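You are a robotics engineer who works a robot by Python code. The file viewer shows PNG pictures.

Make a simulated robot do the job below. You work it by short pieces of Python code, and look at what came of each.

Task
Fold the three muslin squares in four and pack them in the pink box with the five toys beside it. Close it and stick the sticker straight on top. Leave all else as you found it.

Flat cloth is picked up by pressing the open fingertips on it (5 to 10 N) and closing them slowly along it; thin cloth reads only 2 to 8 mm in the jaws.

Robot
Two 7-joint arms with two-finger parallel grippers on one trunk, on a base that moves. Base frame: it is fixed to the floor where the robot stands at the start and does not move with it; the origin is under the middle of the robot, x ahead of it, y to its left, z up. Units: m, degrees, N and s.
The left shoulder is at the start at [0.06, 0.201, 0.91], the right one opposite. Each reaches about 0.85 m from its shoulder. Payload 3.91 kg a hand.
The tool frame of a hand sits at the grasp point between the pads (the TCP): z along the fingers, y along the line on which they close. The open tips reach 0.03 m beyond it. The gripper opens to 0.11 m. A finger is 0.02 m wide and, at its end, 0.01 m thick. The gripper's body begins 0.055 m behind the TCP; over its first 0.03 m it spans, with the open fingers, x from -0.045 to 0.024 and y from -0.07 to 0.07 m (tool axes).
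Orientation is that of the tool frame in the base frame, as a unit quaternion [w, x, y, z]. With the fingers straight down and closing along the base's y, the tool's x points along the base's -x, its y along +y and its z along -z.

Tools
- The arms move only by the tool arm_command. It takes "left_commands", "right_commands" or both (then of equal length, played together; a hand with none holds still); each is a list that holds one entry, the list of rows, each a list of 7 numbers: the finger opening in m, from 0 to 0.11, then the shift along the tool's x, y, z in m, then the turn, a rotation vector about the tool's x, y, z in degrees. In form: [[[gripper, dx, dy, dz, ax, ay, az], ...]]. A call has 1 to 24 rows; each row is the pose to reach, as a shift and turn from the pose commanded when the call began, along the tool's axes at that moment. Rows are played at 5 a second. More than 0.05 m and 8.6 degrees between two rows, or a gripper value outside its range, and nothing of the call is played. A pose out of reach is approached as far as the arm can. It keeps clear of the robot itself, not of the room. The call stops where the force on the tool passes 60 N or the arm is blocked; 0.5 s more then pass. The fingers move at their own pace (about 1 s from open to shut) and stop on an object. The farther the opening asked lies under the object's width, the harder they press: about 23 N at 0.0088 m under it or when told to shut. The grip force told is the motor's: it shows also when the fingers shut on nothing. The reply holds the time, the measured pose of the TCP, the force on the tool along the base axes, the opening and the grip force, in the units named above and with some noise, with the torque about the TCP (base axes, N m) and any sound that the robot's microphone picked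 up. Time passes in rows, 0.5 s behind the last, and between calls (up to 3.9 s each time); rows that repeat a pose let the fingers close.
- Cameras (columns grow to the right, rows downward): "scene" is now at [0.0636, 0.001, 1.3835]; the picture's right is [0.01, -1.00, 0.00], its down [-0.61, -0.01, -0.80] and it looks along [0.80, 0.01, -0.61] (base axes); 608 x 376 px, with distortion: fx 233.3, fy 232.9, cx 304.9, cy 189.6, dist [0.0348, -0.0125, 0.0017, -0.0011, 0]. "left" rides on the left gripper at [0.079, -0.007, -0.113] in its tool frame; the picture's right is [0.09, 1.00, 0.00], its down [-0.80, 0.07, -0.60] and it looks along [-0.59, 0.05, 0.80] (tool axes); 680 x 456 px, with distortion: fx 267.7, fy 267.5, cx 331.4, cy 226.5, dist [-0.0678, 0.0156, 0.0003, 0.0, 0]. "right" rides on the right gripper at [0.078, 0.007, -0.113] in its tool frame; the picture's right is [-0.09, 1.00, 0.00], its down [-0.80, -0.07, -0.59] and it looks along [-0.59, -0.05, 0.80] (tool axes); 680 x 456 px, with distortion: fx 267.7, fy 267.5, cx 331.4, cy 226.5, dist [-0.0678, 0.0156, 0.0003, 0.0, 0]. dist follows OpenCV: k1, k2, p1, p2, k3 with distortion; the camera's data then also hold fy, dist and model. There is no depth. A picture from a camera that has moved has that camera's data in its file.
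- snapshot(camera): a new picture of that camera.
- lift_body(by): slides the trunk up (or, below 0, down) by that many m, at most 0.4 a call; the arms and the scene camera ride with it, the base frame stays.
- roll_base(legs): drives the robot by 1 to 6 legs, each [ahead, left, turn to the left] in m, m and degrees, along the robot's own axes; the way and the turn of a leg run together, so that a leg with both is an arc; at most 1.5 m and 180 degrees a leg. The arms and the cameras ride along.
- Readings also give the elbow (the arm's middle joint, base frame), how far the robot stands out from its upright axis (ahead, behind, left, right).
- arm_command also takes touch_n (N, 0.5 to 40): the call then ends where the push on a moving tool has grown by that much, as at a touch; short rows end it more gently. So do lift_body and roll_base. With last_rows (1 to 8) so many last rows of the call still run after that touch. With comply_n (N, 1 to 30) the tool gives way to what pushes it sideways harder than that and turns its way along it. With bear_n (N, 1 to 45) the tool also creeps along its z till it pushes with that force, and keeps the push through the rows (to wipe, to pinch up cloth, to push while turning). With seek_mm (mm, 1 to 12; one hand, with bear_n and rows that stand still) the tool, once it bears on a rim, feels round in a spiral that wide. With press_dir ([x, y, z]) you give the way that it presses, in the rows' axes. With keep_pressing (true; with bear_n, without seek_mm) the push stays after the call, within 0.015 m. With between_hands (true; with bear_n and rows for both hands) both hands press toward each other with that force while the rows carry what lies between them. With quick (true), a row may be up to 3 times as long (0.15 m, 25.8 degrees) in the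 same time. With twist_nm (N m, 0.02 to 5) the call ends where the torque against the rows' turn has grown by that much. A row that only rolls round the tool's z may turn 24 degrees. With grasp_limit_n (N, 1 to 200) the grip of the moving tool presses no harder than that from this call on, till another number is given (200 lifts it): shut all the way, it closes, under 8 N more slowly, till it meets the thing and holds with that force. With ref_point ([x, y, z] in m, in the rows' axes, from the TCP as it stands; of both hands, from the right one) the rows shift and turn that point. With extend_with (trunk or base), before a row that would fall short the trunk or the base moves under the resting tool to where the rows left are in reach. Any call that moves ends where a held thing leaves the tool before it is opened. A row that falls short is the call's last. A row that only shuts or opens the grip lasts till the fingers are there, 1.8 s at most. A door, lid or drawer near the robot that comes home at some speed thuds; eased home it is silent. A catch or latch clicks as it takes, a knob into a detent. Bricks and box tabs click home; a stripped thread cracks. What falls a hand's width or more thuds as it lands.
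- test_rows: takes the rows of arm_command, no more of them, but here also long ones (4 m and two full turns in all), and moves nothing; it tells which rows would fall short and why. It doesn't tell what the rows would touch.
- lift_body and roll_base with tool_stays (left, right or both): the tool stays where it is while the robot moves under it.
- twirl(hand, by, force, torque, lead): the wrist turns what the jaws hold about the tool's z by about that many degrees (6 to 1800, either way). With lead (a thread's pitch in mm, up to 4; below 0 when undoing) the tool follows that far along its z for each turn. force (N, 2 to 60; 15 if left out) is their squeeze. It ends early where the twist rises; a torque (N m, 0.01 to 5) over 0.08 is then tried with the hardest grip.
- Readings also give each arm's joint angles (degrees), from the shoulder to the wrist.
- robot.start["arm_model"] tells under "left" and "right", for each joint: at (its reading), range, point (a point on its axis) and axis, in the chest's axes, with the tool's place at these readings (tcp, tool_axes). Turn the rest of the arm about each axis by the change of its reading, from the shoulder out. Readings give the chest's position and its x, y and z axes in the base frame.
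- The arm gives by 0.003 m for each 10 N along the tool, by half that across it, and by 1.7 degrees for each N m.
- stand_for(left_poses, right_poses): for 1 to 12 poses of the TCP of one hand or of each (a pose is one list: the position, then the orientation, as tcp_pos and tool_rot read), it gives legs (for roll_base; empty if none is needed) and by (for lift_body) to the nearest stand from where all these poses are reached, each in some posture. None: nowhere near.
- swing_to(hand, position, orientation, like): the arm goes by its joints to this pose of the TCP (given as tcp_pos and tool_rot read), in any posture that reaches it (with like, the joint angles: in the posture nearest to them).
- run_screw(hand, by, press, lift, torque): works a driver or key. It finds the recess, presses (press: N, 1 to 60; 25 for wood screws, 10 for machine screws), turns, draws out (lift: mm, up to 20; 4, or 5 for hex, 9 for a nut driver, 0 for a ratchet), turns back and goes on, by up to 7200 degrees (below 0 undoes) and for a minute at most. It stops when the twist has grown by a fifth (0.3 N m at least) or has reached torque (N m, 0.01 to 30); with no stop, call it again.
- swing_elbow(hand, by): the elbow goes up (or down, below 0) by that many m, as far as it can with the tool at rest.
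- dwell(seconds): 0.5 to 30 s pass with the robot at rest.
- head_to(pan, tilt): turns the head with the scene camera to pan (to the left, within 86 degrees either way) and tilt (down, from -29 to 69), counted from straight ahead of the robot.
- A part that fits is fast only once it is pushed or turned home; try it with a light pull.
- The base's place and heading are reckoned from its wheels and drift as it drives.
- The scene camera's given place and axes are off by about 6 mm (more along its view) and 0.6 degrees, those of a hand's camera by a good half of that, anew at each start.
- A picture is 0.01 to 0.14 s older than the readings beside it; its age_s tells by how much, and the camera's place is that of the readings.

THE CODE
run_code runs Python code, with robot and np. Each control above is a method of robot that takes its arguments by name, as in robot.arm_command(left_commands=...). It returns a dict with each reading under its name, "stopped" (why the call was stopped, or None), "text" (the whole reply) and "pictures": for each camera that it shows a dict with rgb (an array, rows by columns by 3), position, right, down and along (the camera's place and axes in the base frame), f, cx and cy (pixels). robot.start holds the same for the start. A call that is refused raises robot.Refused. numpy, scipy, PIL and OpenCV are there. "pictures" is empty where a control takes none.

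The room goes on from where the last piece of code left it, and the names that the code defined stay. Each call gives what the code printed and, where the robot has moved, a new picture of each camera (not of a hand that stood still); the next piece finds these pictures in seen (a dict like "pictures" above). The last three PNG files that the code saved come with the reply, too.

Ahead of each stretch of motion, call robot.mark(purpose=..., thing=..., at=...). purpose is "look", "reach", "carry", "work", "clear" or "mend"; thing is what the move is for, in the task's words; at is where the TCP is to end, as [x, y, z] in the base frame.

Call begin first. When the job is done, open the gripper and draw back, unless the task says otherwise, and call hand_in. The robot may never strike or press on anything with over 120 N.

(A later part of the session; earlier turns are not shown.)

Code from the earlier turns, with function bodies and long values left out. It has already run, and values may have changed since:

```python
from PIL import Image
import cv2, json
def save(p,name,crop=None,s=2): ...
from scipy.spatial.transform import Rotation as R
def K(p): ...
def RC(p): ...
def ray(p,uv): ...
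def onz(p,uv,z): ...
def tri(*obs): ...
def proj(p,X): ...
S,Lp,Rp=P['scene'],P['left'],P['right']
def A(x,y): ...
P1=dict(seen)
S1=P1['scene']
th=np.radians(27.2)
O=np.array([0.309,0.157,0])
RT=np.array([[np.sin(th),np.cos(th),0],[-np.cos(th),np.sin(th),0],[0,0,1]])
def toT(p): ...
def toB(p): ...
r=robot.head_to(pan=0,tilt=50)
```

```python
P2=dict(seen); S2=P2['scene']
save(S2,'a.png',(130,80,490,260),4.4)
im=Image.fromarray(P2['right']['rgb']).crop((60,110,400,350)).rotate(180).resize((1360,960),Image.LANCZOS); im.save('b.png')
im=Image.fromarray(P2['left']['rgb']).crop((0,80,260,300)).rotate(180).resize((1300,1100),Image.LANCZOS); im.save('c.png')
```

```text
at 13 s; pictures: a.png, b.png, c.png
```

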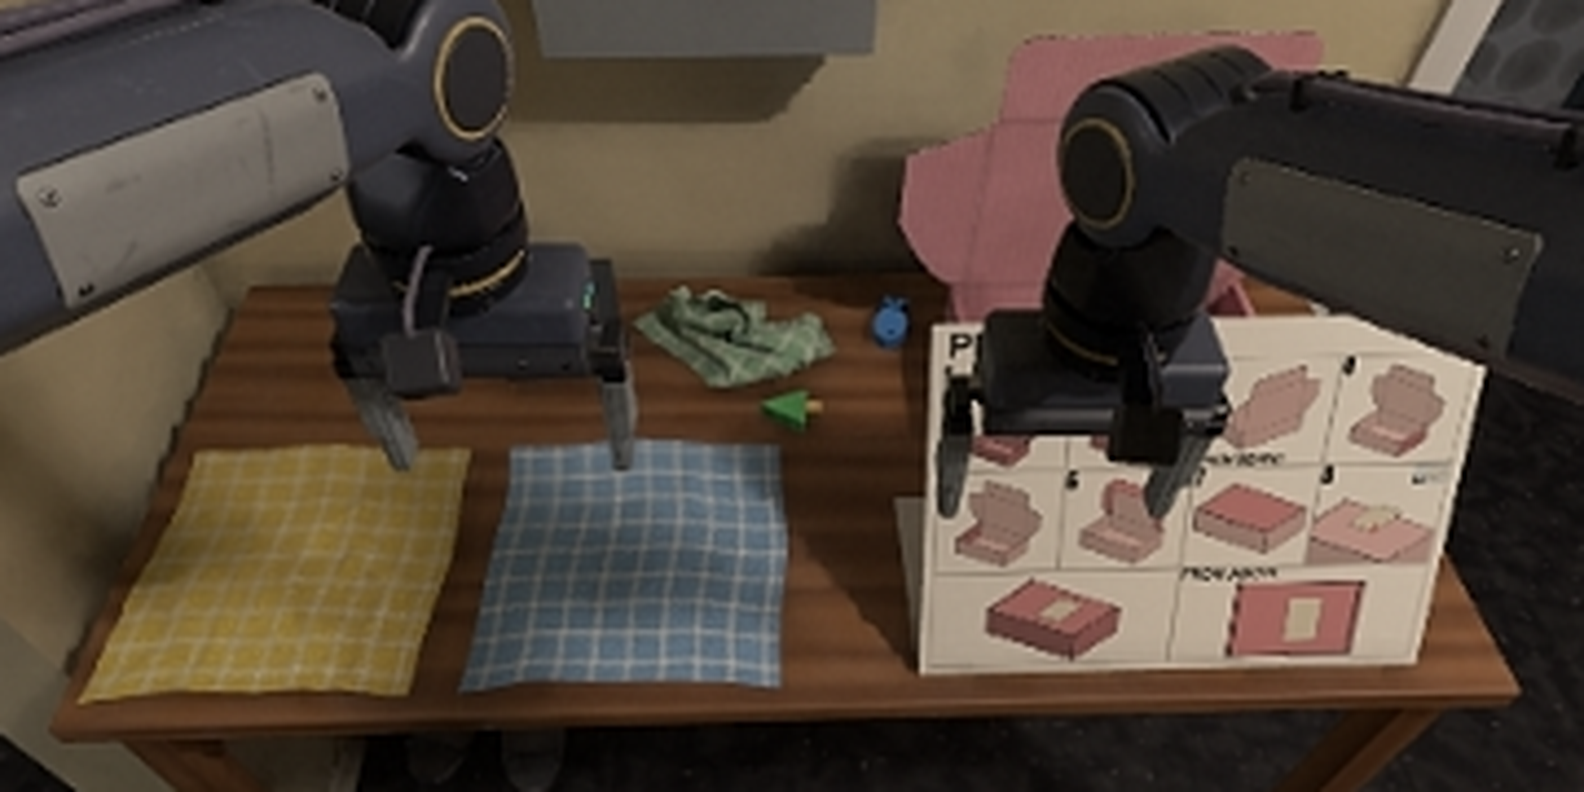

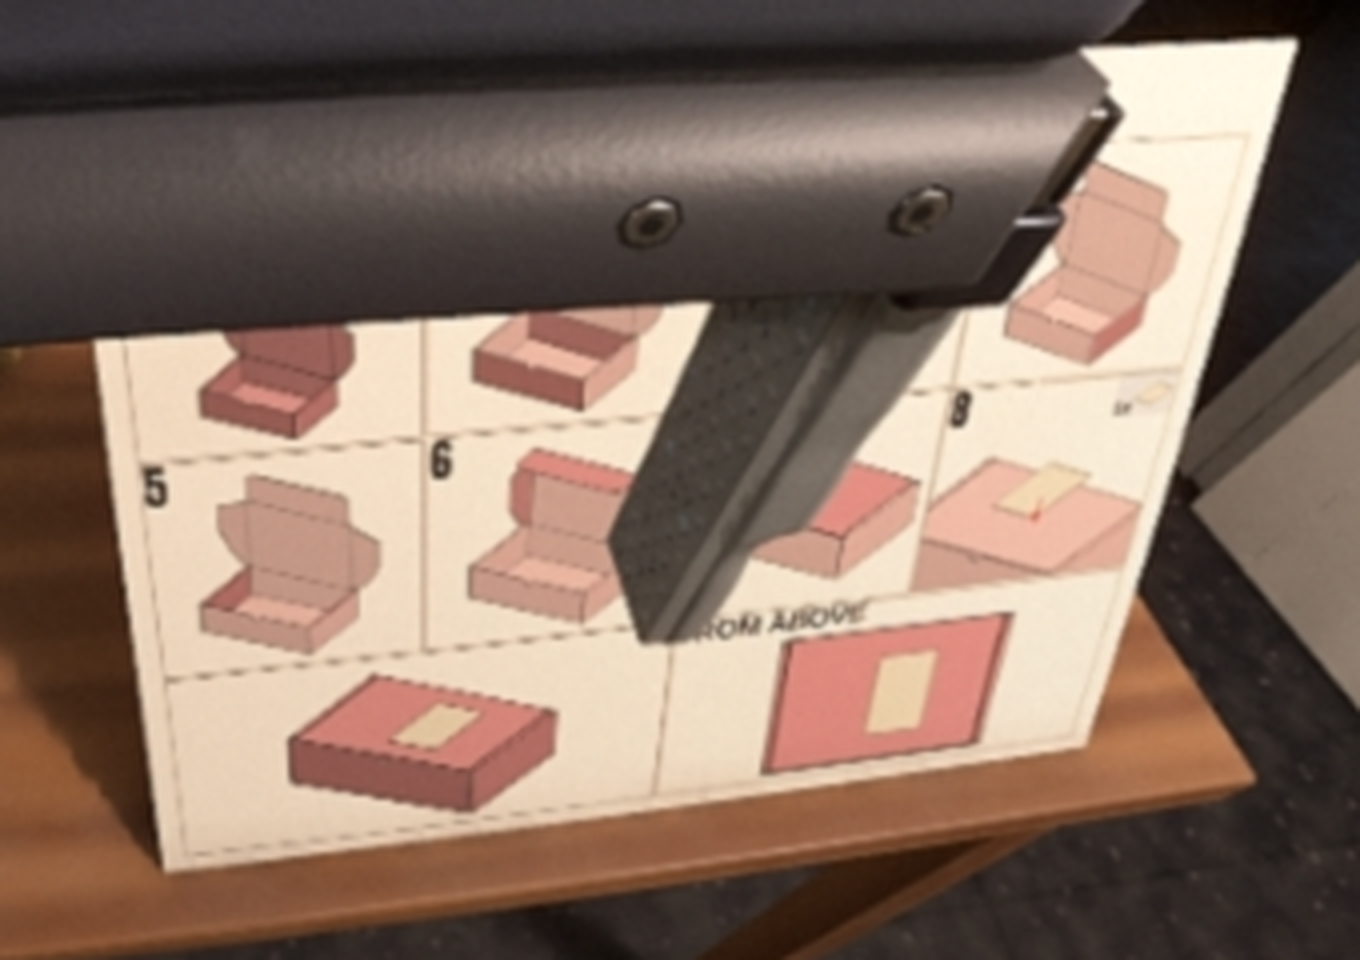

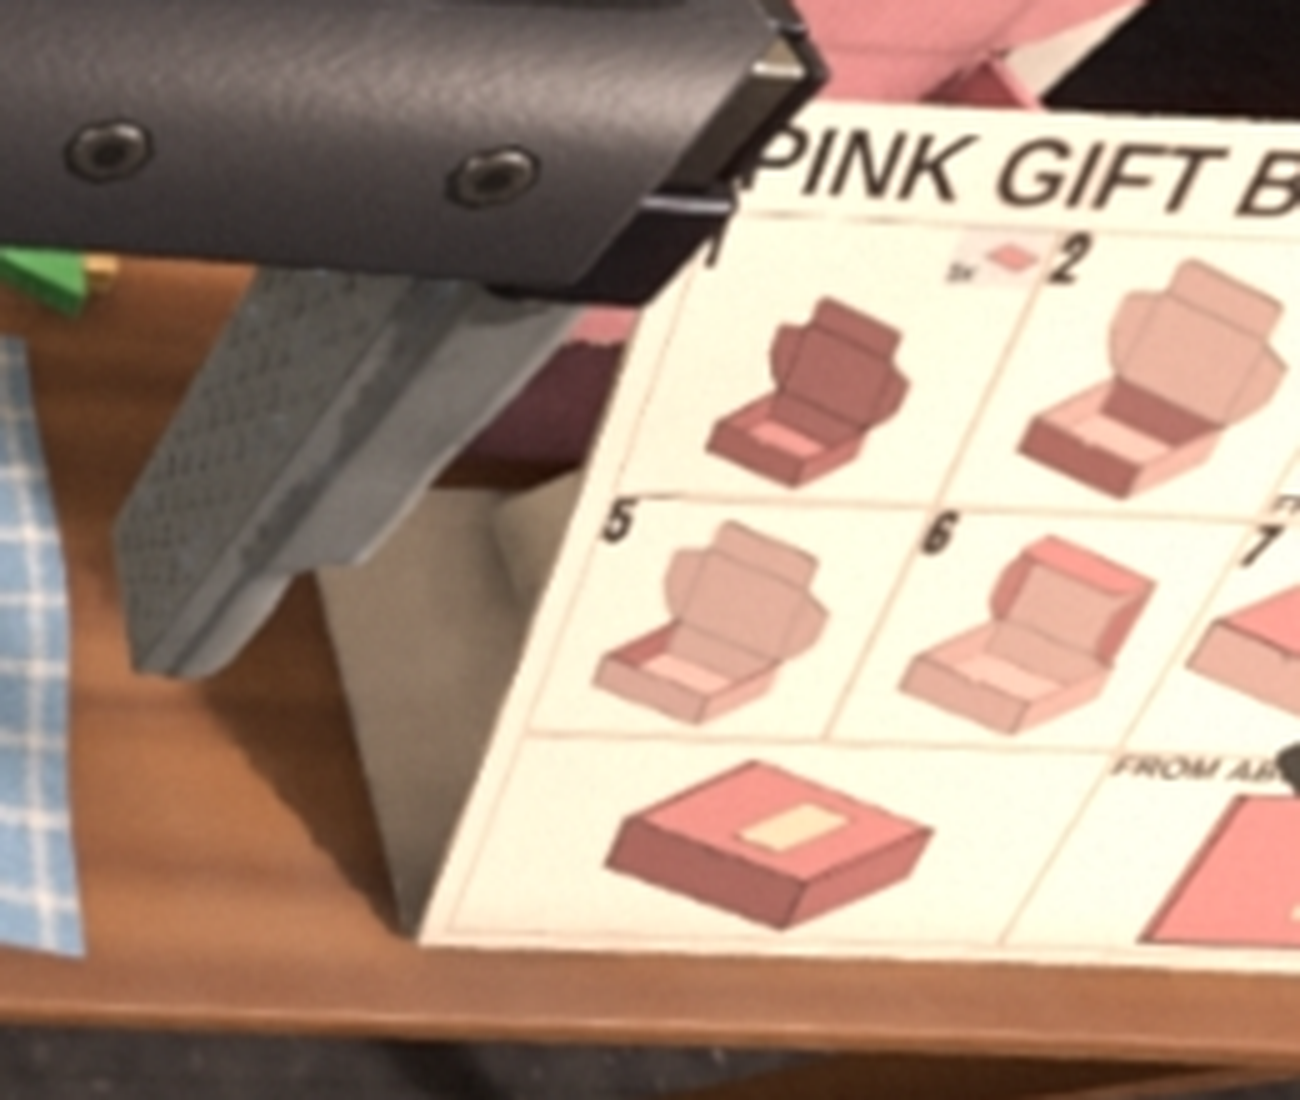

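```python
from PIL import ImageDraw
def Rq(q): return R.from_quat([q[1],q[2],q[3],q[0]]).as_matrix()
def qR(M):
    q=R.from_matrix(M).as_quat(); return [float(q[3]),float(q[0]),float(q[1]),float(q[2])]
def view(p,name,crop=None,s=3,pts=None,grid=True,lines=None,rot=False):
    im=Image.fromarray(np.asarray(p['rgb']).astype('uint8'))
    if crop is None: crop=(0,0,im.width,im.height)
    im=im.crop(crop); im=im.resize((int(im.width*s),int(im.height*s)),Image.BICUBIC)
    d=ImageDraw.Draw(im)
    f=lambda u,v:((u+.5-crop[0])*s,(v+.5-crop[1])*s)
    if grid:
        st=10 if s>=5 else (20 if s>=2.5 else 50)
        for u in range((crop[0]//st+1)*st,crop[2],st):
            x,_=f(u,0); d.line([x,0,x,8],fill='cyan'); d.text((x+2,8),str(u),fill='cyan')
        for v in range((crop[1]//st+1)*st,crop[3],st):
            _,y=f(0,v); d.line([0,y,8,y],fill='cyan'); d.text((9,y-5),str(v),fill='cyan')
    if pts is not None:
        for u,v in pts:
            x,y=f(u,v); d.ellipse([x-3,y-3,x+3,y+3],outline='red')
    if lines is not None:
        for L in lines: d.line([f(u,v) for u,v in L],fill='lime')
    if rot: im=im.rotate(180)
    im.save(name); return im
last=r
ims=[]
for h in ['left','right']:
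    Rt=Rq(r[h+'_tool_rot']); t=np.array(r[h+'_tcp_pos'])
    X=np.array([[x,y,0.03] for x in(-.01,.01) for y in(-.065,-.055,.055,.065)])@Rt.T+t
    ims.append(view(P2[h],'a.png',(190,150,480,270),5,proj(P2[h],X)))
W=Image.new('RGB',(ims[0].width,ims[0].height*2)); W.paste(ims[0],(0,0)); W.paste(ims[1],(0,ims[0].height)); W.save('a.png')
X=np.vstack([np.array([[x,y,0.03] for x in(-.01,.01) for y in(-.065,-.055,.055,.065)])@Rq(r[h+'_tool_rot']).T+r[h+'_tcp_pos'] for h in['left','right']])
view(S2,'b.png',(190,130,430,230),6,proj(S2,X));
```

```text
at 13 s; pictures: a.png, b.png
```

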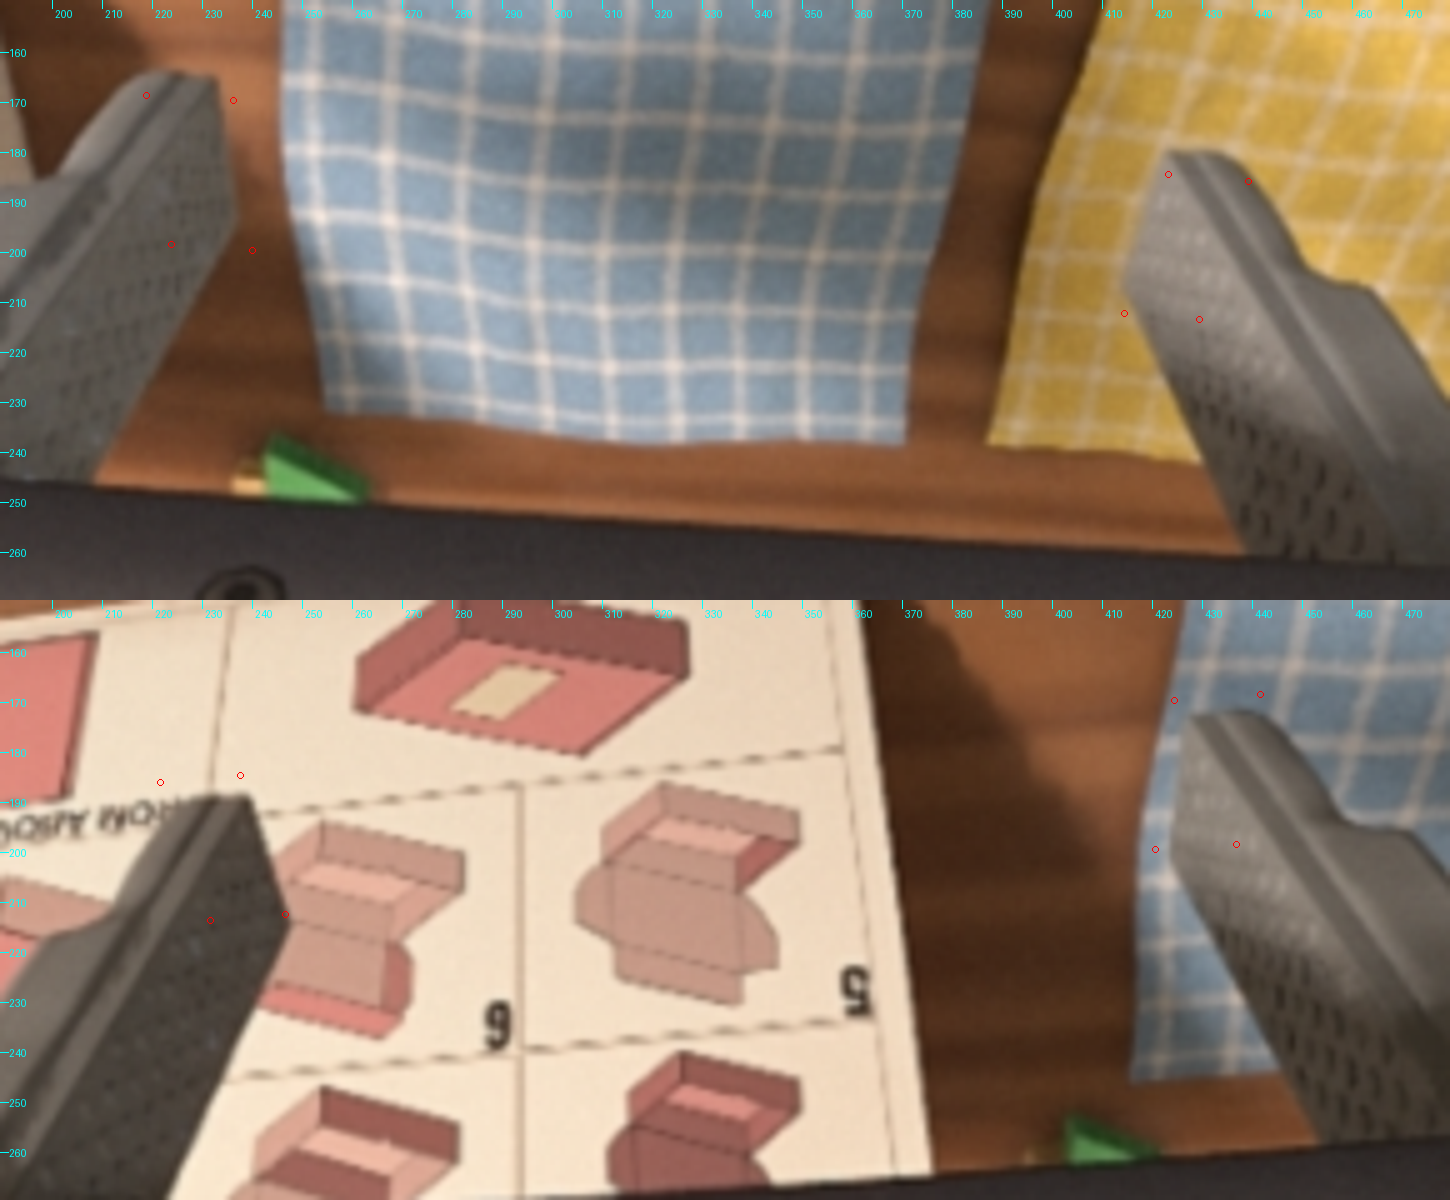

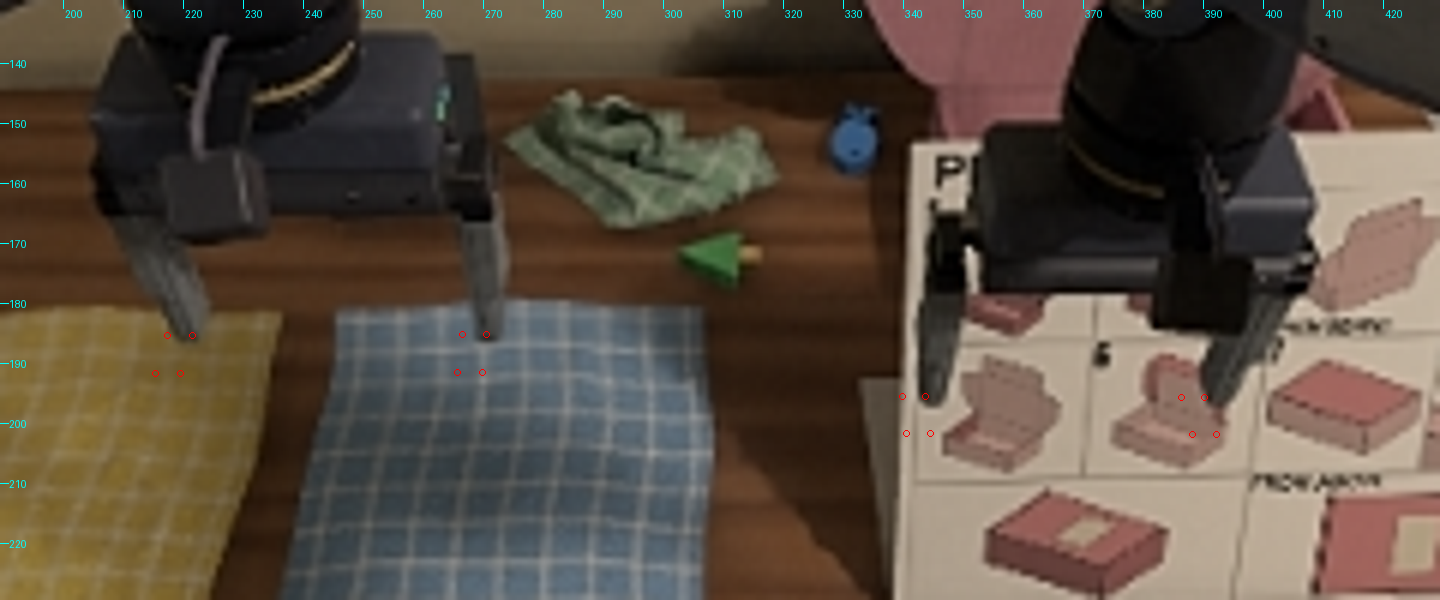

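```python
view(P2['left'],'a.png',(160,90,590,270),3.6);
view(P2['right'],'b.png',(340,80,680,280),4.5);
view(S2,'c.png',(135,135,485,255),4.5);
```

```text
at 13 s; pictures: a.png, b.png, c.png
```

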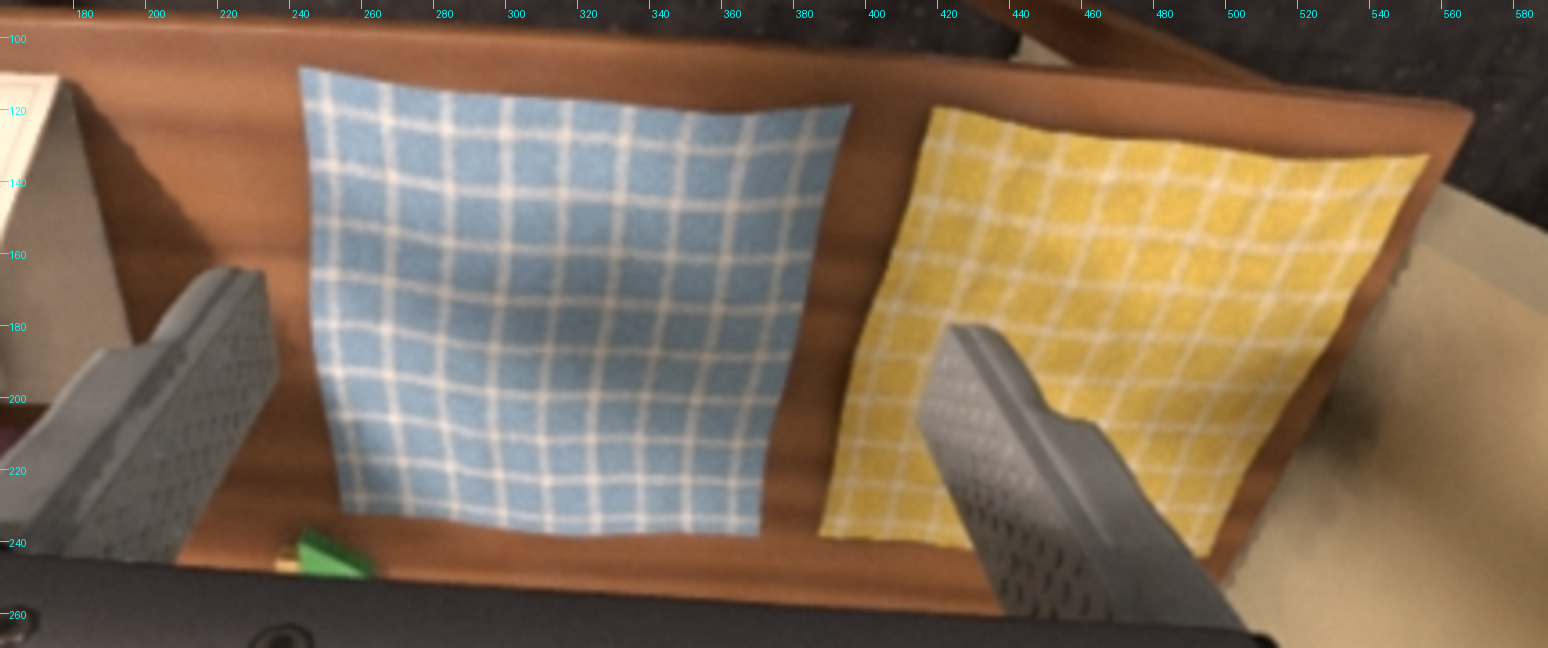

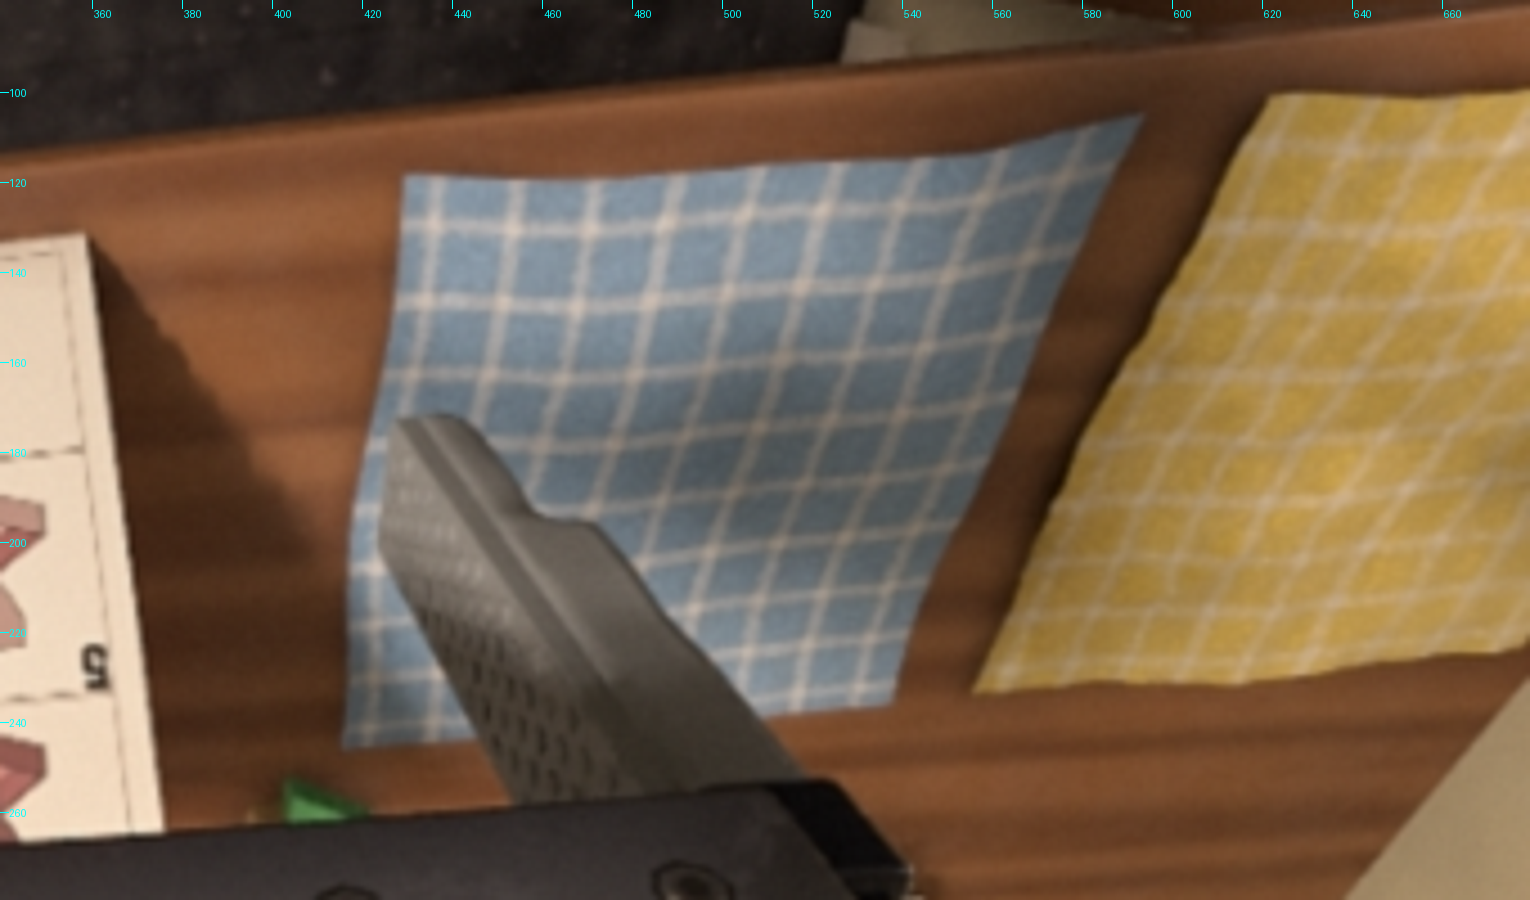

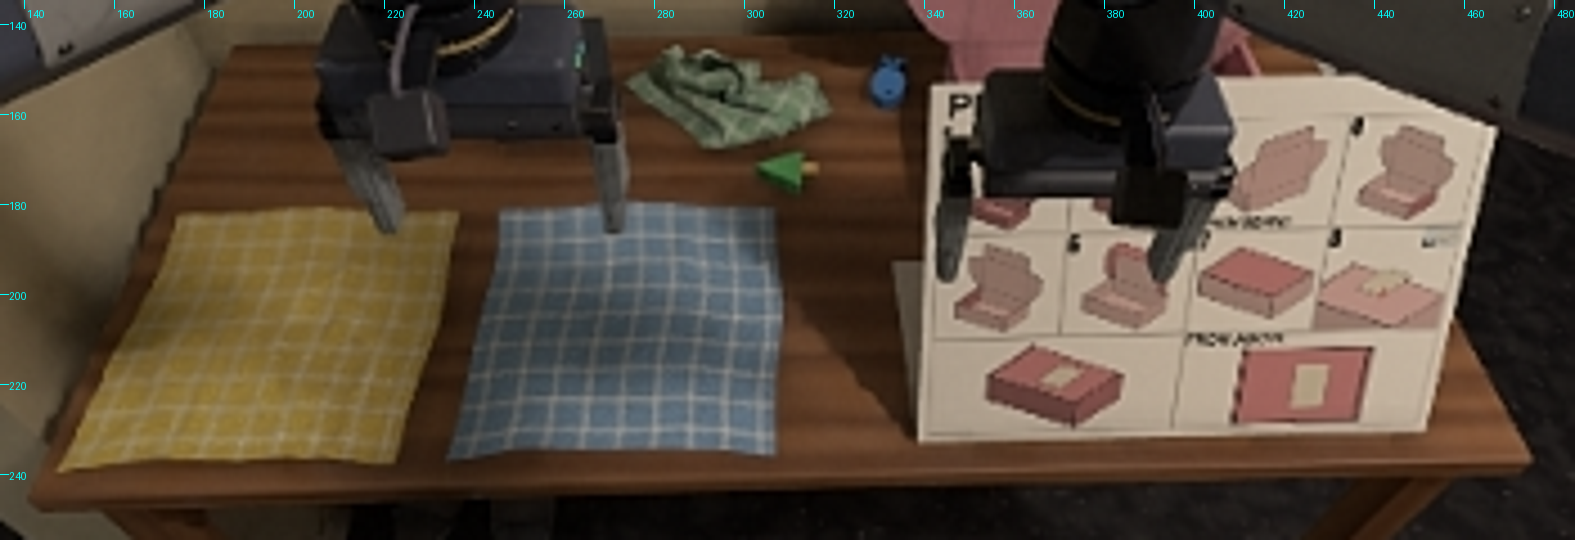

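```python
from scipy.optimize import least_squares
def Z(crop,s): return lambda x,y:(crop[0]+x/s-.5,crop[1]+y/s-.5)
a=Z((160,90),3.6); b=Z((340,80),4.5); c=Z((135,135),4.5)
OBS={} # name -> list of (camname,pic,uv)
def ob(n,**kw):
    for k,(p,uv) in kw.items(): OBS.setdefault(n,[]).append((k.rstrip('0123456789'),p,uv))
L2,R2=P2['left'],P2['right']
ob('bFR',left=(L2,a(300,66)),right=(R2,b(404,174)),scene=(S2,c(776,455)))
ob('bFL',left=(L2,a(852,103)),right=(R2,b(1145,113)),scene=(S2,c(447,460)))
ob('bBR',left=(L2,a(342,513)),right=(R2,b(342,749)),scene=(S2,c(775,208)))
ob('bBL',left=(L2,a(759,536)),right=(R2,b(892,703)),scene=(S2,c(500,210)))
ob('yFR',left=(L2,a(932,106)),right=(R2,b(1270,95)),scene=(S2,c(395,463)))
ob('yFL',left=(L2,a(1430,154)),scene=(S2,c(57,472)))
ob('yBR',left=(L2,a(819,536)),right=(R2,b(971,693)),scene=(S2,c(459,212)))
ob('yBL',left=(L2,a(1209,556)),scene=(S2,c(177,214)))
ob('cFL',left=(L2,a(58,75)),right=(R2,b(85,234)),scene=(S2,c(918,441)))
ob('cBL',left=(L2,a(137,403)),scene=(S2,c(892,262))) if False else None
b2=lambda x,y:(400-x/4-.5,350-y/4-.5)
ob('cFR',right=(R2,b2(1086,745)),scene=(S2,c(1425,431)))
ob('cTR',right=(R2,b2(1297,39)),scene=(S2,c(1498,122)))
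ob('tFL',left=(L2,a(1474,116)),scene=(S2,c(27,497)))
ob('tFR',right=(R2,b2(1255,778)),scene=(S2,c(1532,459)))
ob('tBL',right=(R2,(625,296)),scene=(S2,c(233,46)))
A_=Z((170,100),5); h2=Z((0,0),2)
ob('duckeye',scene=(S,A_(855,797)),right=(Rp,h2(779,402)),left=(Lp,h2(275,342)),left1=(P1['left'],(188.5,132.5)),right1=(P1['right'],(373,153)))
ob('cb',scene=(S,A_(678,860)),right=(Rp,h2(962,323)),left=(Lp,h2(440,291)),left1=(P1['left'],Z((200,50),5)(252,322)),scene1=(S1,Z((370,150),5)(429,931)))
ob('cf',scene=(S,A_(374,997)),left=(Lp,h2(727,163)),left1=(P1['left'],Z((200,50),5)(768,88)),scene1=(S1,Z((370,150),5)(104,738)))
KN=[] # known points
f1=Z((190,150),5); f2=Z((190,30),5); f3=Z((190,130),6)
def tp(rr,h,x): return Rq(rr[h+'_tool_rot'])@np.array(x)+np.array(rr[h+'_tcp_pos'])
w=0.0095
for h,p,lst in [('left',L2,[((w,-.055),f1(217,76)),((-w,-.055),f1(238,222)),((w,.055),f1(1166,149)),((-w,.055),f1(1124,281))]),
                ('right',R2,[((w,-.055),f2(248,795)),((-w,-.055),f2(288,920)),((w,.055),f2(1186,716)),((-w,.055),f2(1170,856))])]:
    for (x,y),uv in lst: KN.append((h,p,tp(r,h,[x,y,.03]),uv))
for h,y,uv in [('left',.06,f3(190,342)),('left',-.06,f3(487,340)),('right',.06,f3(931,405)),('right',-.06,f3(1215,405))]:
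    KN.append(('scene',S2,tp(r,h,[w,y,.03]),uv))
CAL={k:np.zeros(6) for k in['scene','left','right']}
def cor(p,k,cal=None):
    e=(cal or CAL)[k]; M=RC(p); q=dict(p)
    q['position']=np.array(p['position'])+M.T@e[:3]; M2=R.from_rotvec(e[3:]).as_matrix().T@M
    q['right'],q['down'],q['along']=M2; return q
def calib(flat=[],zt=None):
    names=list(OBS); X0=[tri(*[(cor(p,k),uv) for k,p,uv in OBS[n]])[0] for n in names]
    def res(x,show=False):
        cal={k:x[6*i:6*i+6] for i,k in enumerate(CAL)}; out=[]
        for k in cal:
            s=1 if k=='scene' else .6
            out+=list(cal[k][:3]/(np.array([.004,.004,.007])*s))+list(cal[k][3:]/(np.radians(.5)*s))
        for i,n in enumerate(names):
            X=x[19+3*i:22+3*i]
            for k,p,uv in OBS[n]:
                e=proj(cor(p,k,cal),X)[0]-uv; out+=list(e/.6)
                if show and np.abs(e).max()>1: print(n,k,e)
            if n in flat: out.append((X[2]-x[18])/.002)
        for k,p,X,uv in KN:
            e=proj(cor(p,k,cal),X)[0]-uv; out+=list(e/(.7 if k=='scene' else 1.2))
            if show: print('kn',k,e)
        if zt: out.append((x[18]-zt)/.001)
        return np.array(out)
    x0=np.concatenate([np.concatenate(list(CAL.values())),[.75],np.ravel(X0)])
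    s=least_squares(res,x0,loss='soft_l1',x_scale=.01); res(s.x,True)
    for i,k in enumerate(CAL): CAL[k]=s.x[6*i:6*i+6]; print(k,CAL[k][:3],np.degrees(CAL[k][3:]))
    print('z',s.x[18]); return {n:s.x[19+3*i:22+3*i] for i,n in enumerate(names)}
FLAT=['bFR','bFL','bBR','bBL','yFR','yFL','yBR','yBL','tFL','tFR','tBL','cb']
PT=calib(FLAT)
for n,x in PT.items(): print(n,x,toT(x))
```

```text
cTR scene [-0.2331 -9.5538]
cf scene [-1.3427  0.0533]
kn left [ 0.3302 -0.1389]
kn left [ 0.005  -0.2335]
kn left [ 0.0841 -0.2168]
kn left [0.0027 0.5475]
kn right [-0.044  -0.8517]
kn right [0.5145 0.6789]
kn right [0.2525 0.0267]
kn right [-0.0547  0.5363]
kn scene [-0.2271  0.0384]
kn scene [0.1365 0.3601]
kn scene [0.6361 0.0414]
kn scene [0.9416 0.3557]
scene [-0.003   0.0043 -0.0014] [-0.7261 -0.4007 -0.1594]
left [0.0004 0.0026 0.0023] [-0.1619  0.1465  0.1556]
right [-0.0001 -0.0007  0.0013] [ 0.3249 -0.3431 -0.0414]
z 0.7397697040200485
bFR [0.8558 0.4307 0.7384] [0.0065 0.6114 0.7384]
bFL [1.1012 0.5461 0.7395] [0.016  0.8824 0.7395]
bBR [0.9683 0.1811 0.7397] [0.2799 0.5974 0.7397]
bBL [1.2149 0.2963 0.7401] [0.2902 0.8694 0.7401]
yFR [1.1363 0.5662 0.7425] [0.0142 0.9228 0.7425]
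yFL [1.3818 0.682  0.74  ] [0.0234 1.1942 0.74  ]
yBR [1.25   0.3148 0.7398] [0.2897 0.909  0.7398]
yBL [1.4983 0.4309 0.7398] [0.3001 1.183  0.7398]
cFL [0.7527 0.3726 0.7433] [0.011  0.4932 0.7433]
cFR [0.3779 0.1912 0.7482] [0.0011 0.0769 0.7482]
cTR [0.4563 0.0845 1.0164] [0.1318 0.0979 1.0164]
tFL [1.3852 0.7068 0.7396] [0.003  1.2085 0.7396]
tFR [0.2958 0.1777 0.7398] [-0.0245 -0.0023  0.7398]
tBL [1.6268 0.2109 0.7394] [0.5545 1.1967 0.7394]
duckeye [ 0.5092 -0.0962  0.7556] [0.3167 0.0623 0.7556]
cb [0.4736 0.0126 0.7396] [0.2037 0.0804 0.7396]
cf [0.3866 0.1837 0.7372] [0.0117 0.0813 0.7372]
at 13 s; pictures: none, as the robot has not moved
```

```python
del OBS['cTR']
PT=calib(FLAT)
ZT=0.74
def setT(o,thdeg):
    global O,RT,TH
    TH=thdeg; t=np.radians(thdeg); O=np.array([o[0],o[1],0.]); RT=np.array([[np.sin(t),np.cos(t),0],[-np.cos(t),np.sin(t),0],[0,0,1]])
d=PT['tFL']-PT['tFR']; setT(PT['tFR'],np.degrees(np.arctan2(d[1],d[0]))); print(TH)
for n,x in PT.items(): print(n,toT(x))
def cT(p,k):  # corrected camera in table frame
    q=cor(p,k); q['position']=toT(q['position'])
    for n in('right','down','along'): q[n]=q[n]@RT
    return q
def plan(p,name,xr,yr,z=None,ppm=2500,pts=None,step=0.05,lines=None):
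    z=ZT if z is None else z
    H=int((xr[1]-xr[0])*ppm);W=int((yr[1]-yr[0])*ppm)
    xs=xr[1]-(np.arange(H)+.5)/ppm; ys=yr[1]-(np.arange(W)+.5)/ppm
    XX,YY=np.meshgrid(xs,ys,indexing='ij'); c=(np.stack([XX,YY,np.full_like(XX,z)],-1)-p['position'])@RC(p).T
    x=c[...,0]/c[...,2];y=c[...,1]/c[...,2];r2=x*x+y*y;k1,k2,p1,p2,k3=p['dist'];g=1+k1*r2+k2*r2*r2
    u=p['f']*(x*g+2*p1*x*y+p2*(r2+2*x*x))+p['cx']; v=p['fy']*(y*g+p1*(r2+2*y*y)+2*p2*x*y)+p['cy']
    bad=(c[...,2]<=0)|(r2>3.5); u[bad]=-9
    im=Image.fromarray(cv2.remap(np.asarray(p['rgb']).astype('uint8'),u.astype('f4'),v.astype('f4'),cv2.INTER_CUBIC)); d=ImageDraw.Draw(im)
    f=lambda X,Y:((yr[1]-Y)*ppm,(xr[1]-X)*ppm)
    gx=np.arange(np.ceil(xr[0]/step-1e-6),xr[1]/step+1e-6)*step; gy=np.arange(np.ceil(yr[0]/step-1e-6),yr[1]/step+1e-6)*step
    for X in gx:
        d.text((2,f(X,0)[1]-5),'%.2f'%X,fill='cyan')
        for Y in gy:
            a,b=f(X,Y); d.line([a-3,b,a+3,b],fill='cyan'); d.line([a,b-3,a,b+3],fill='cyan')
    for Y in gy: d.text((f(0,Y)[0]-10,2),'%.2f'%Y,fill='cyan')
    if pts is not None:
        for q in pts:
            a,b=f(q[0],q[1]); d.ellipse([a-4,b-4,a+4,b+4],outline='red')
    if lines is not None:
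        for L in lines: d.line([f(q[0],q[1]) for q in L],fill='red')
    if name: im.save(name)
    return im
S2T=cT(S2,'scene')
plan(S2T,'a.png',(-.05,.6),(-.05,1.3),ppm=1150);
print('robot',toT([*r['robot x, y, heading'][:2],0]),toT(r['chest position']))
# wall end, cabinet
print('wall end',tri((S2T,(100,207)),(cT(L2,'left'),(680,197))))
for uv in [(252,93),(329,92)]:
    o,dd=ray(S2T,uv); print([o+dd*(X-o[0])/dd[0] for X in(.40,.44,.48)])
view(S2,'b.png',(0,0,304,376),3.5);
```

```text
cf scene [-1.3317  0.0636]
kn left [ 0.3434 -0.1441]
kn left [ 0.017 -0.238]
kn left [ 0.1108 -0.1986]
kn left [0.0264 0.5684]
kn right [-0.0742 -1.0022]
kn right [0.4733 0.5305]
kn right [0.2196 0.0018]
kn right [-0.1034  0.5091]
kn scene [-0.3135  0.005 ]
kn scene [0.0506 0.3046]
kn scene [ 0.5566 -0.0437]
kn scene [0.8592 0.2489]
scene [-0.0028  0.0045 -0.0014] [-0.7227 -0.3983 -0.1338]
left [0.0004 0.0026 0.0023] [-0.1597  0.135   0.1466]
right [-0.0001 -0.0007  0.0013] [ 0.3023 -0.3507 -0.0812]
z 0.7397580624928337
25.917695137766373
bFR [0.0169 0.6146 0.7384]
bFL [0.0203 0.8857 0.7394]
bBR [0.2906 0.6068 0.7397]
bBL [0.2946 0.8789 0.7402]
yFR [0.0176 0.9261 0.7423]
yFL [0.0208 1.1975 0.74  ]
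yBR [0.2933 0.9185 0.7398]
yBL [0.2975 1.1925 0.7398]
cFL [0.0241 0.4965 0.7433]
cFR [0.0242 0.0787 0.7468]
tFL [0.     1.2114 0.7396]
tFR [0.     0.     0.7397]
tBL [0.5512 1.2119 0.7395]
duckeye [0.3393 0.0726 0.7557]
cb [0.226  0.0882 0.7396]
cf [0.034  0.0848 0.7369]
robot [-0.4504  0.6312  0.    ] [-0.4451  0.6286  1.0703]
wall end (array([0.0411, 1.2499, 0.9304]), [0.0061, 0.0061])
[array([0.4   , 0.7994, 1.0932]), array([0.44  , 0.8079, 1.0717]), array([0.48  , 0.8163, 1.0502])]
[array([0.4   , 0.5251, 1.0927]), array([0.44  , 0.5198, 1.0712]), array([0.48  , 0.5146, 1.0497])]
at 13 s; pictures: a.png, b.png
```

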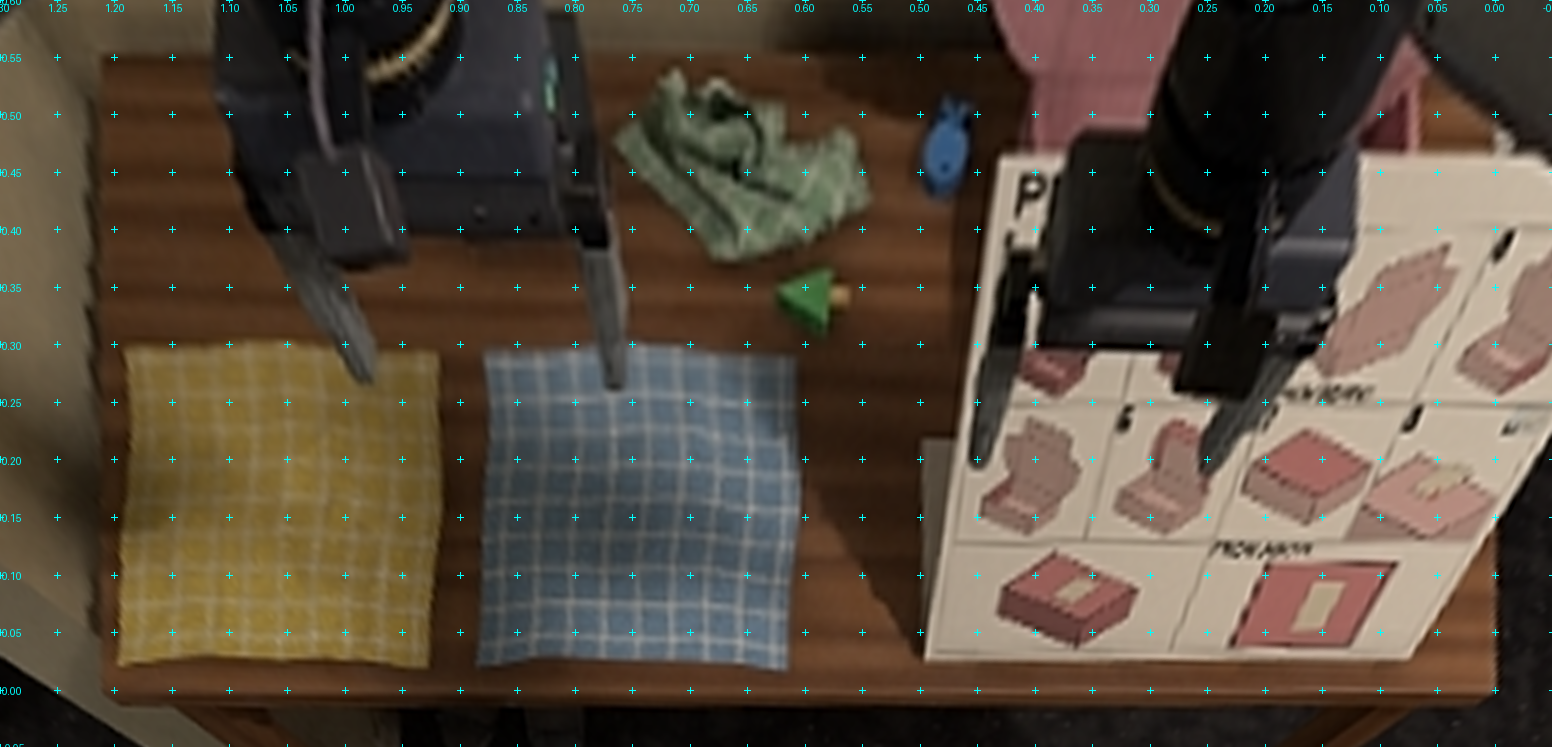

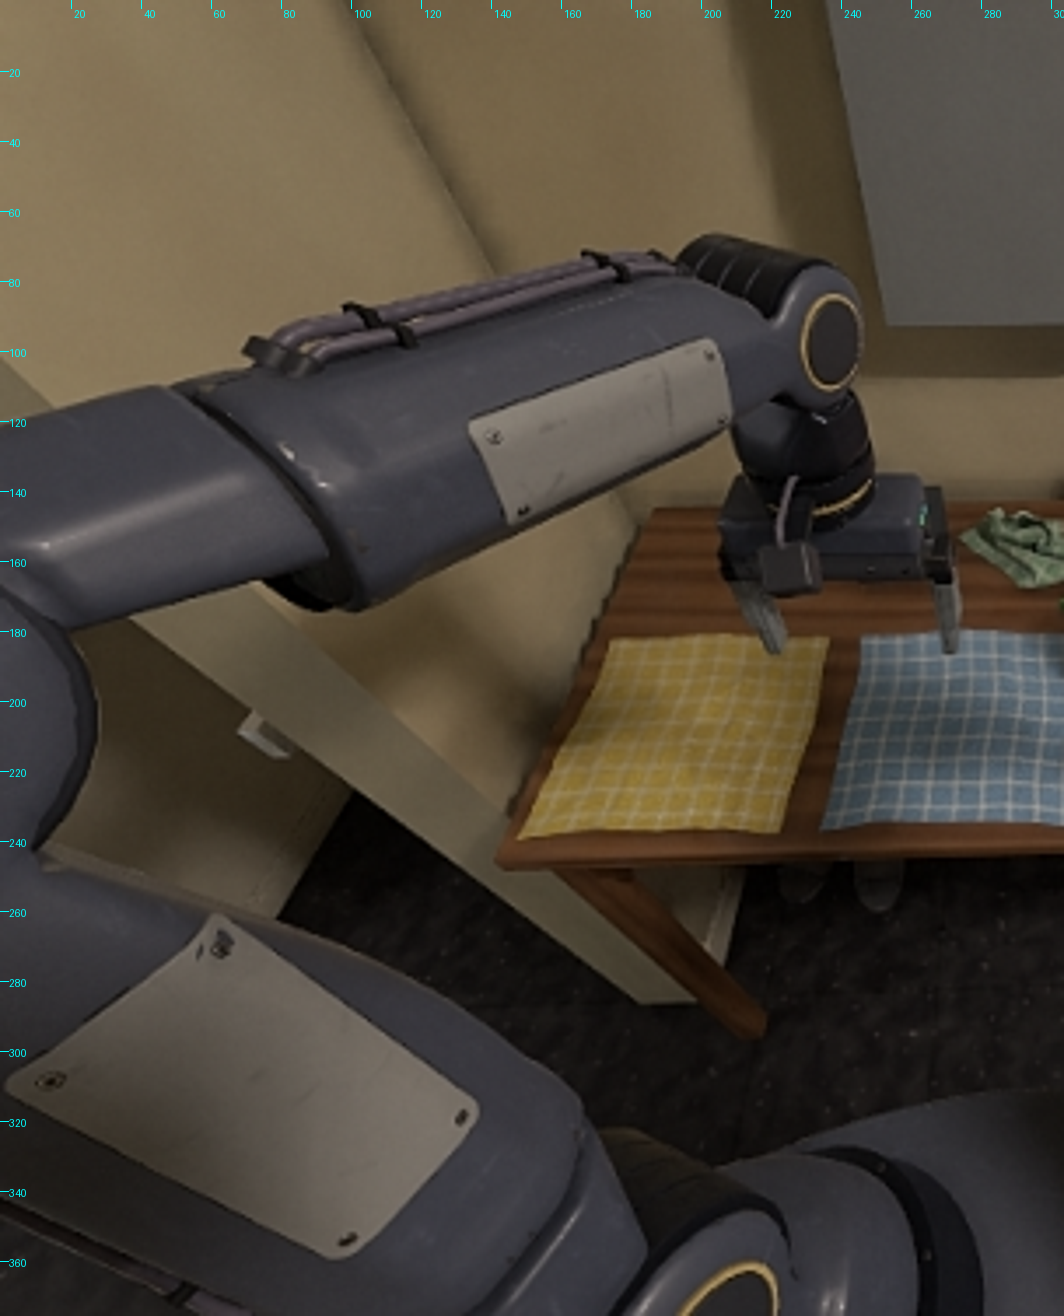

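```python
from scipy.interpolate import PchipInterpolator
R0=np.array([[-1,0,0],[0,1,0],[0,0,-1.]])
def ori(yaw=0,tx=0,ty=0):
    "fingers down, turned by yaw, then leaned so they point tx deg to +X and ty deg to +Y (table frame)"
    return R.from_rotvec(np.radians([ty,-tx,0])).as_matrix()@R.from_euler('z',yaw,degrees=True).as_matrix()@R0
def tcp(tip,Rm): return np.array(tip,float)-0.03*Rm[:,2]
ST={'r':r}; GR={'left':0.11,'right':0.11}
def pose(h,rr=None):
    rr=rr or ST['r']; return toT(rr[h+'_tcp_pos']),RT.T@Rq(rr[h+'_tool_rot'])
def tip(h,rr=None):
    p,M=pose(h,rr); return p+0.03*M[:,2]
def rep(rr=None,hs=('left','right')):
    rr=rr or ST['r']
    for h in hs:
        p,M=pose(h,rr); print(h,'tip',p+.03*M[:,2],'z',M[:,2].round(2),'y',M[:,1].round(2),'F',(np.array(rr[h+'_ft_force'])@RT).round(1),'w',rr[h+'_grip_width'],'gf',rr[h+'_grasp_force'],'elb',toT(rr[h+'_elbow']).round(2),'q',np.round(rr[h+'_joint angles']).astype(int))
    known=('clock','left_','right_','trunk travel','robot x','stands out','chest','head pan')
    ex=[l for l in rr['text'].split('\n') if not l.startswith(known)]
    print('t',rr['clock'],'stopped',rr['stopped'],ex)
def dense(keys,start,v=0.045,w=8.0,ns=None):
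    "keys: {hand:[(tip,R,grip),..]} -> {hand:[(tcp,R,grip) per row]}"
    hs=list(keys); m=len(keys[hs[0]]); seq={h:[start[h]]+[(tcp(t,M),M,g) for t,M,g in keys[h]] for h in hs}
    vs=v if np.ndim(v) else [v]*m
    n=[int(max(1,*[np.ceil(max(np.linalg.norm(seq[h][i+1][0]-seq[h][i][0])/vs[i],np.degrees(R.from_matrix(seq[h][i][1].T@seq[h][i+1][1]).magnitude())/w)-1e-6) for h in hs])) for i in range(m)]
    if ns: n=[max(a,b) if b else a for a,b in zip(n,ns)]
    while True:
        T=np.concatenate([[0],np.cumsum(n)]); t=np.arange(1,T[-1]+1); out={}; bad=None
        for h in hs:
            tips=np.array([s[0]+.03*s[1][:,2] for s in seq[h]])
            Pp=PchipInterpolator(T,tips)(t)
            from scipy.spatial.transform import Slerp
            Rs=Slerp(T,R.from_matrix([s[1] for s in seq[h]]))(t).as_matrix()
            G=np.interp(t,T,[s[2] for s in seq[h]]); Pp=Pp-.03*Rs[:,:,2]
            out[h]=list(zip(Pp,Rs,G)); dd=np.linalg.norm(np.diff(np.vstack([start[h][0],Pp]),axis=0),axis=1)
            if dd.max()>0.0492: bad=int(np.searchsorted(T,dd.argmax()+1)-1)
        if bad is None: return out
        n[bad]+=1
def torows(lst,p0,M0): return [[float(np.clip(g,0,.11)),*map(float,M0.T@(p-p0)),*map(float,np.degrees(R.from_matrix(M0.T@M).as_rotvec()))] for p,M,g in lst]
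PIC={}
def keep(rr):
    ST['r']=rr
    for k,p in (rr.get('pictures') or {}).items(): PIC[k]=cT(p,k)
    return rr
def go(left=None,right=None,v=0.045,w=8.0,ns=None,test=False,start=None,quiet=False,**kw):
    keys={h:k for h,k in(('left',left),('right',right)) if k}
    st={h:(start or {}).get(h) or (*pose(h),GR[h]) for h in keys}
    D=dense(keys,st,v,w,ns); N=len(D[list(D)[0]])
    if test:
        idx=sorted(set(np.linspace(0,N-1,min(N,24)).round().astype(int)))
        t=robot.test_rows(**{h+'_commands':[torows([D[h][i] for i in idx],*st[h][:2])] for h in D}); print(N,'rows:',t['text']); return D
    nc=int(np.ceil(N/24)); cuts=np.linspace(0,N,nc+1).round().astype(int)
    for a,b in zip(cuts[:-1],cuts[1:]):
        rr=keep(robot.arm_command(**{h+'_commands':[torows(D[h][a:b],*st[h][:2])] for h in D},**kw))
        for h in D: st[h]=D[h][b-1]; GR[h]=float(D[h][b-1][2])
        if rr['stopped']: break
    if not quiet: rep(rr,list(D))
    return rr
def mark(purpose,thing,at): robot.mark(purpose=purpose,thing=thing,at=[float(x) for x in toB(at)])
def snap(k):
    rr=robot.snapshot(camera=k); PIC[k]=cT(rr['pictures'][k],k); return PIC[k]
def base():
    rr=ST['r']; x,y,hd=rr['robot x, y, heading']; c=toT(rr['chest position']); ax=np.array(rr['chest axes'])
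    return c,hd-(TH-90)
# arm model
AM=robot.start['arm_model']
def fk(h,q):
    m=AM[h]; M=np.eye(3); t=np.zeros(3); pts=[]
    for i in range(7):
        p=np.array(m['point'][i]); a=np.array(m['axis'][i]); pts.append(M@p+t)
        Ri=R.from_rotvec(a/np.linalg.norm(a)*np.radians(q[i]-m['at'][i])).as_matrix(); t=M@(p-Ri@p)+t; M=M@Ri
    return M@np.array(m['tcp'])+t,M@np.array(m['tool_axes']).T,np.array(pts)
def ik(h,tp_,M,chest,hd=0,q0=None):
    Rz=R.from_euler('z',hd,degrees=True).as_matrix(); p=Rz.T@(tcp(tp_,M)-np.array(chest)); Mc=Rz.T@M
    q0=np.array(q0 if q0 is not None else AM[h]['at'],float); lo,hi=np.array(AM[h]['range']).T
    def f(q):
        a,b,_=fk(h,q); return np.concatenate([(a-p)*1000,R.from_matrix(Mc.T@b).as_rotvec()*200,(q-q0)*np.array([.004,.004,.02,.002,.004,.002,.001])])
    s=least_squares(f,np.clip(q0,lo+3,hi-3),bounds=(lo+2,hi-2)); pts=fk(h,s.x)[2]@Rz.T+chest
    return s.x,float(np.linalg.norm(s.fun[:6])),pts
print(base())
for ch in [(-.33,.78,1.02),(-.33,.78,.95)]:
  print(ch)
  for h,t,M in [('left',(.275,.86,.74),ori(-90)),('right',(.275,.625,.74),ori(90)),('left',(.03,.86,.75),ori(-90,30)),('right',(.03,.625,.75),ori(90,30)),('left',(.275,1.17,.74),ori(90,0,8)),('right',(.275,.94,.74),ori(90)),('left',(.45,.72,.74),ori(0,15))]:
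    q,e,pts=ik(h,t,M,ch); print(h,t,q.round(),round(e,1),pts[3].round(2))
```

```text
(array([-0.4451,  0.6286,  1.0703]), np.float64(-1.517695137766367))
(-0.33, 0.78, 1.02)
left (0.275, 0.86, 0.74) [-10.  70.   1.  61. -25.  56. -65.] 0.0 [0.04 0.97 1.15]
right (0.275, 0.625, 0.74) [ -2.  65.   2.  64. -28.  55. -70.] 0.0 [0.04 0.54 1.16]
left (0.03, 0.86, 0.75) [ -23.   54.    3.  139. -134.   45.   66.] 0.0 [-0.02  0.95  1.25]
right (0.03, 0.625, 0.75) [  -2.   48.    5.  144. -148.   48.   60.] 0.0 [-0.02  0.51  1.23]
left (0.275, 1.17, 0.74) [ 16.  62.  -0.  57. -32.  57.  90.] 0.0 [0.01 1.12 1.14]
right (0.275, 0.94, 0.74) [-31. 103.   3.   4. -20.  83. -56.] 5.0 [0.01 0.76 1.01]
left (0.45, 0.72, 0.74) [-19. 100.   1.   4. -26.  60.  24.] 45.7 [0.04 0.86 1.  ]
(-0.33, 0.78, 0.95)
left (0.275, 0.86, 0.74) [-12.  63.   1.  61. -23.  63. -66.] 0.0 [0.02 0.97 1.12]
right (0.275, 0.625, 0.74) [ -4.  58.   3.  65. -25.  61. -71.] 0.0 [0.02 0.54 1.12]
left (0.03, 0.86, 0.75) [ -30.   36.    2.  141. -113.   35.   48.] 0.0 [-0.1   0.98  1.24]
right (0.03, 0.625, 0.75) [ -10.   28.    4.  146. -128.   33.   44.] 0.0 [-0.11  0.5   1.24]
left (0.275, 1.17, 0.74) [ 14.  55.  -0.  58. -31.  63.  89.] 0.0 [-0.    1.11  1.11]
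right (0.275, 0.94, 0.74) [-32.  97.   3.   4. -20.  89. -56.] 4.2 [0.01 0.76 0.97]
left (0.45, 0.72, 0.74) [-20.  95.   1.   4. -25.  66.  23.] 43.6 [0.04 0.86 0.96]
at 13 s; pictures: none, as the robot has not moved
```

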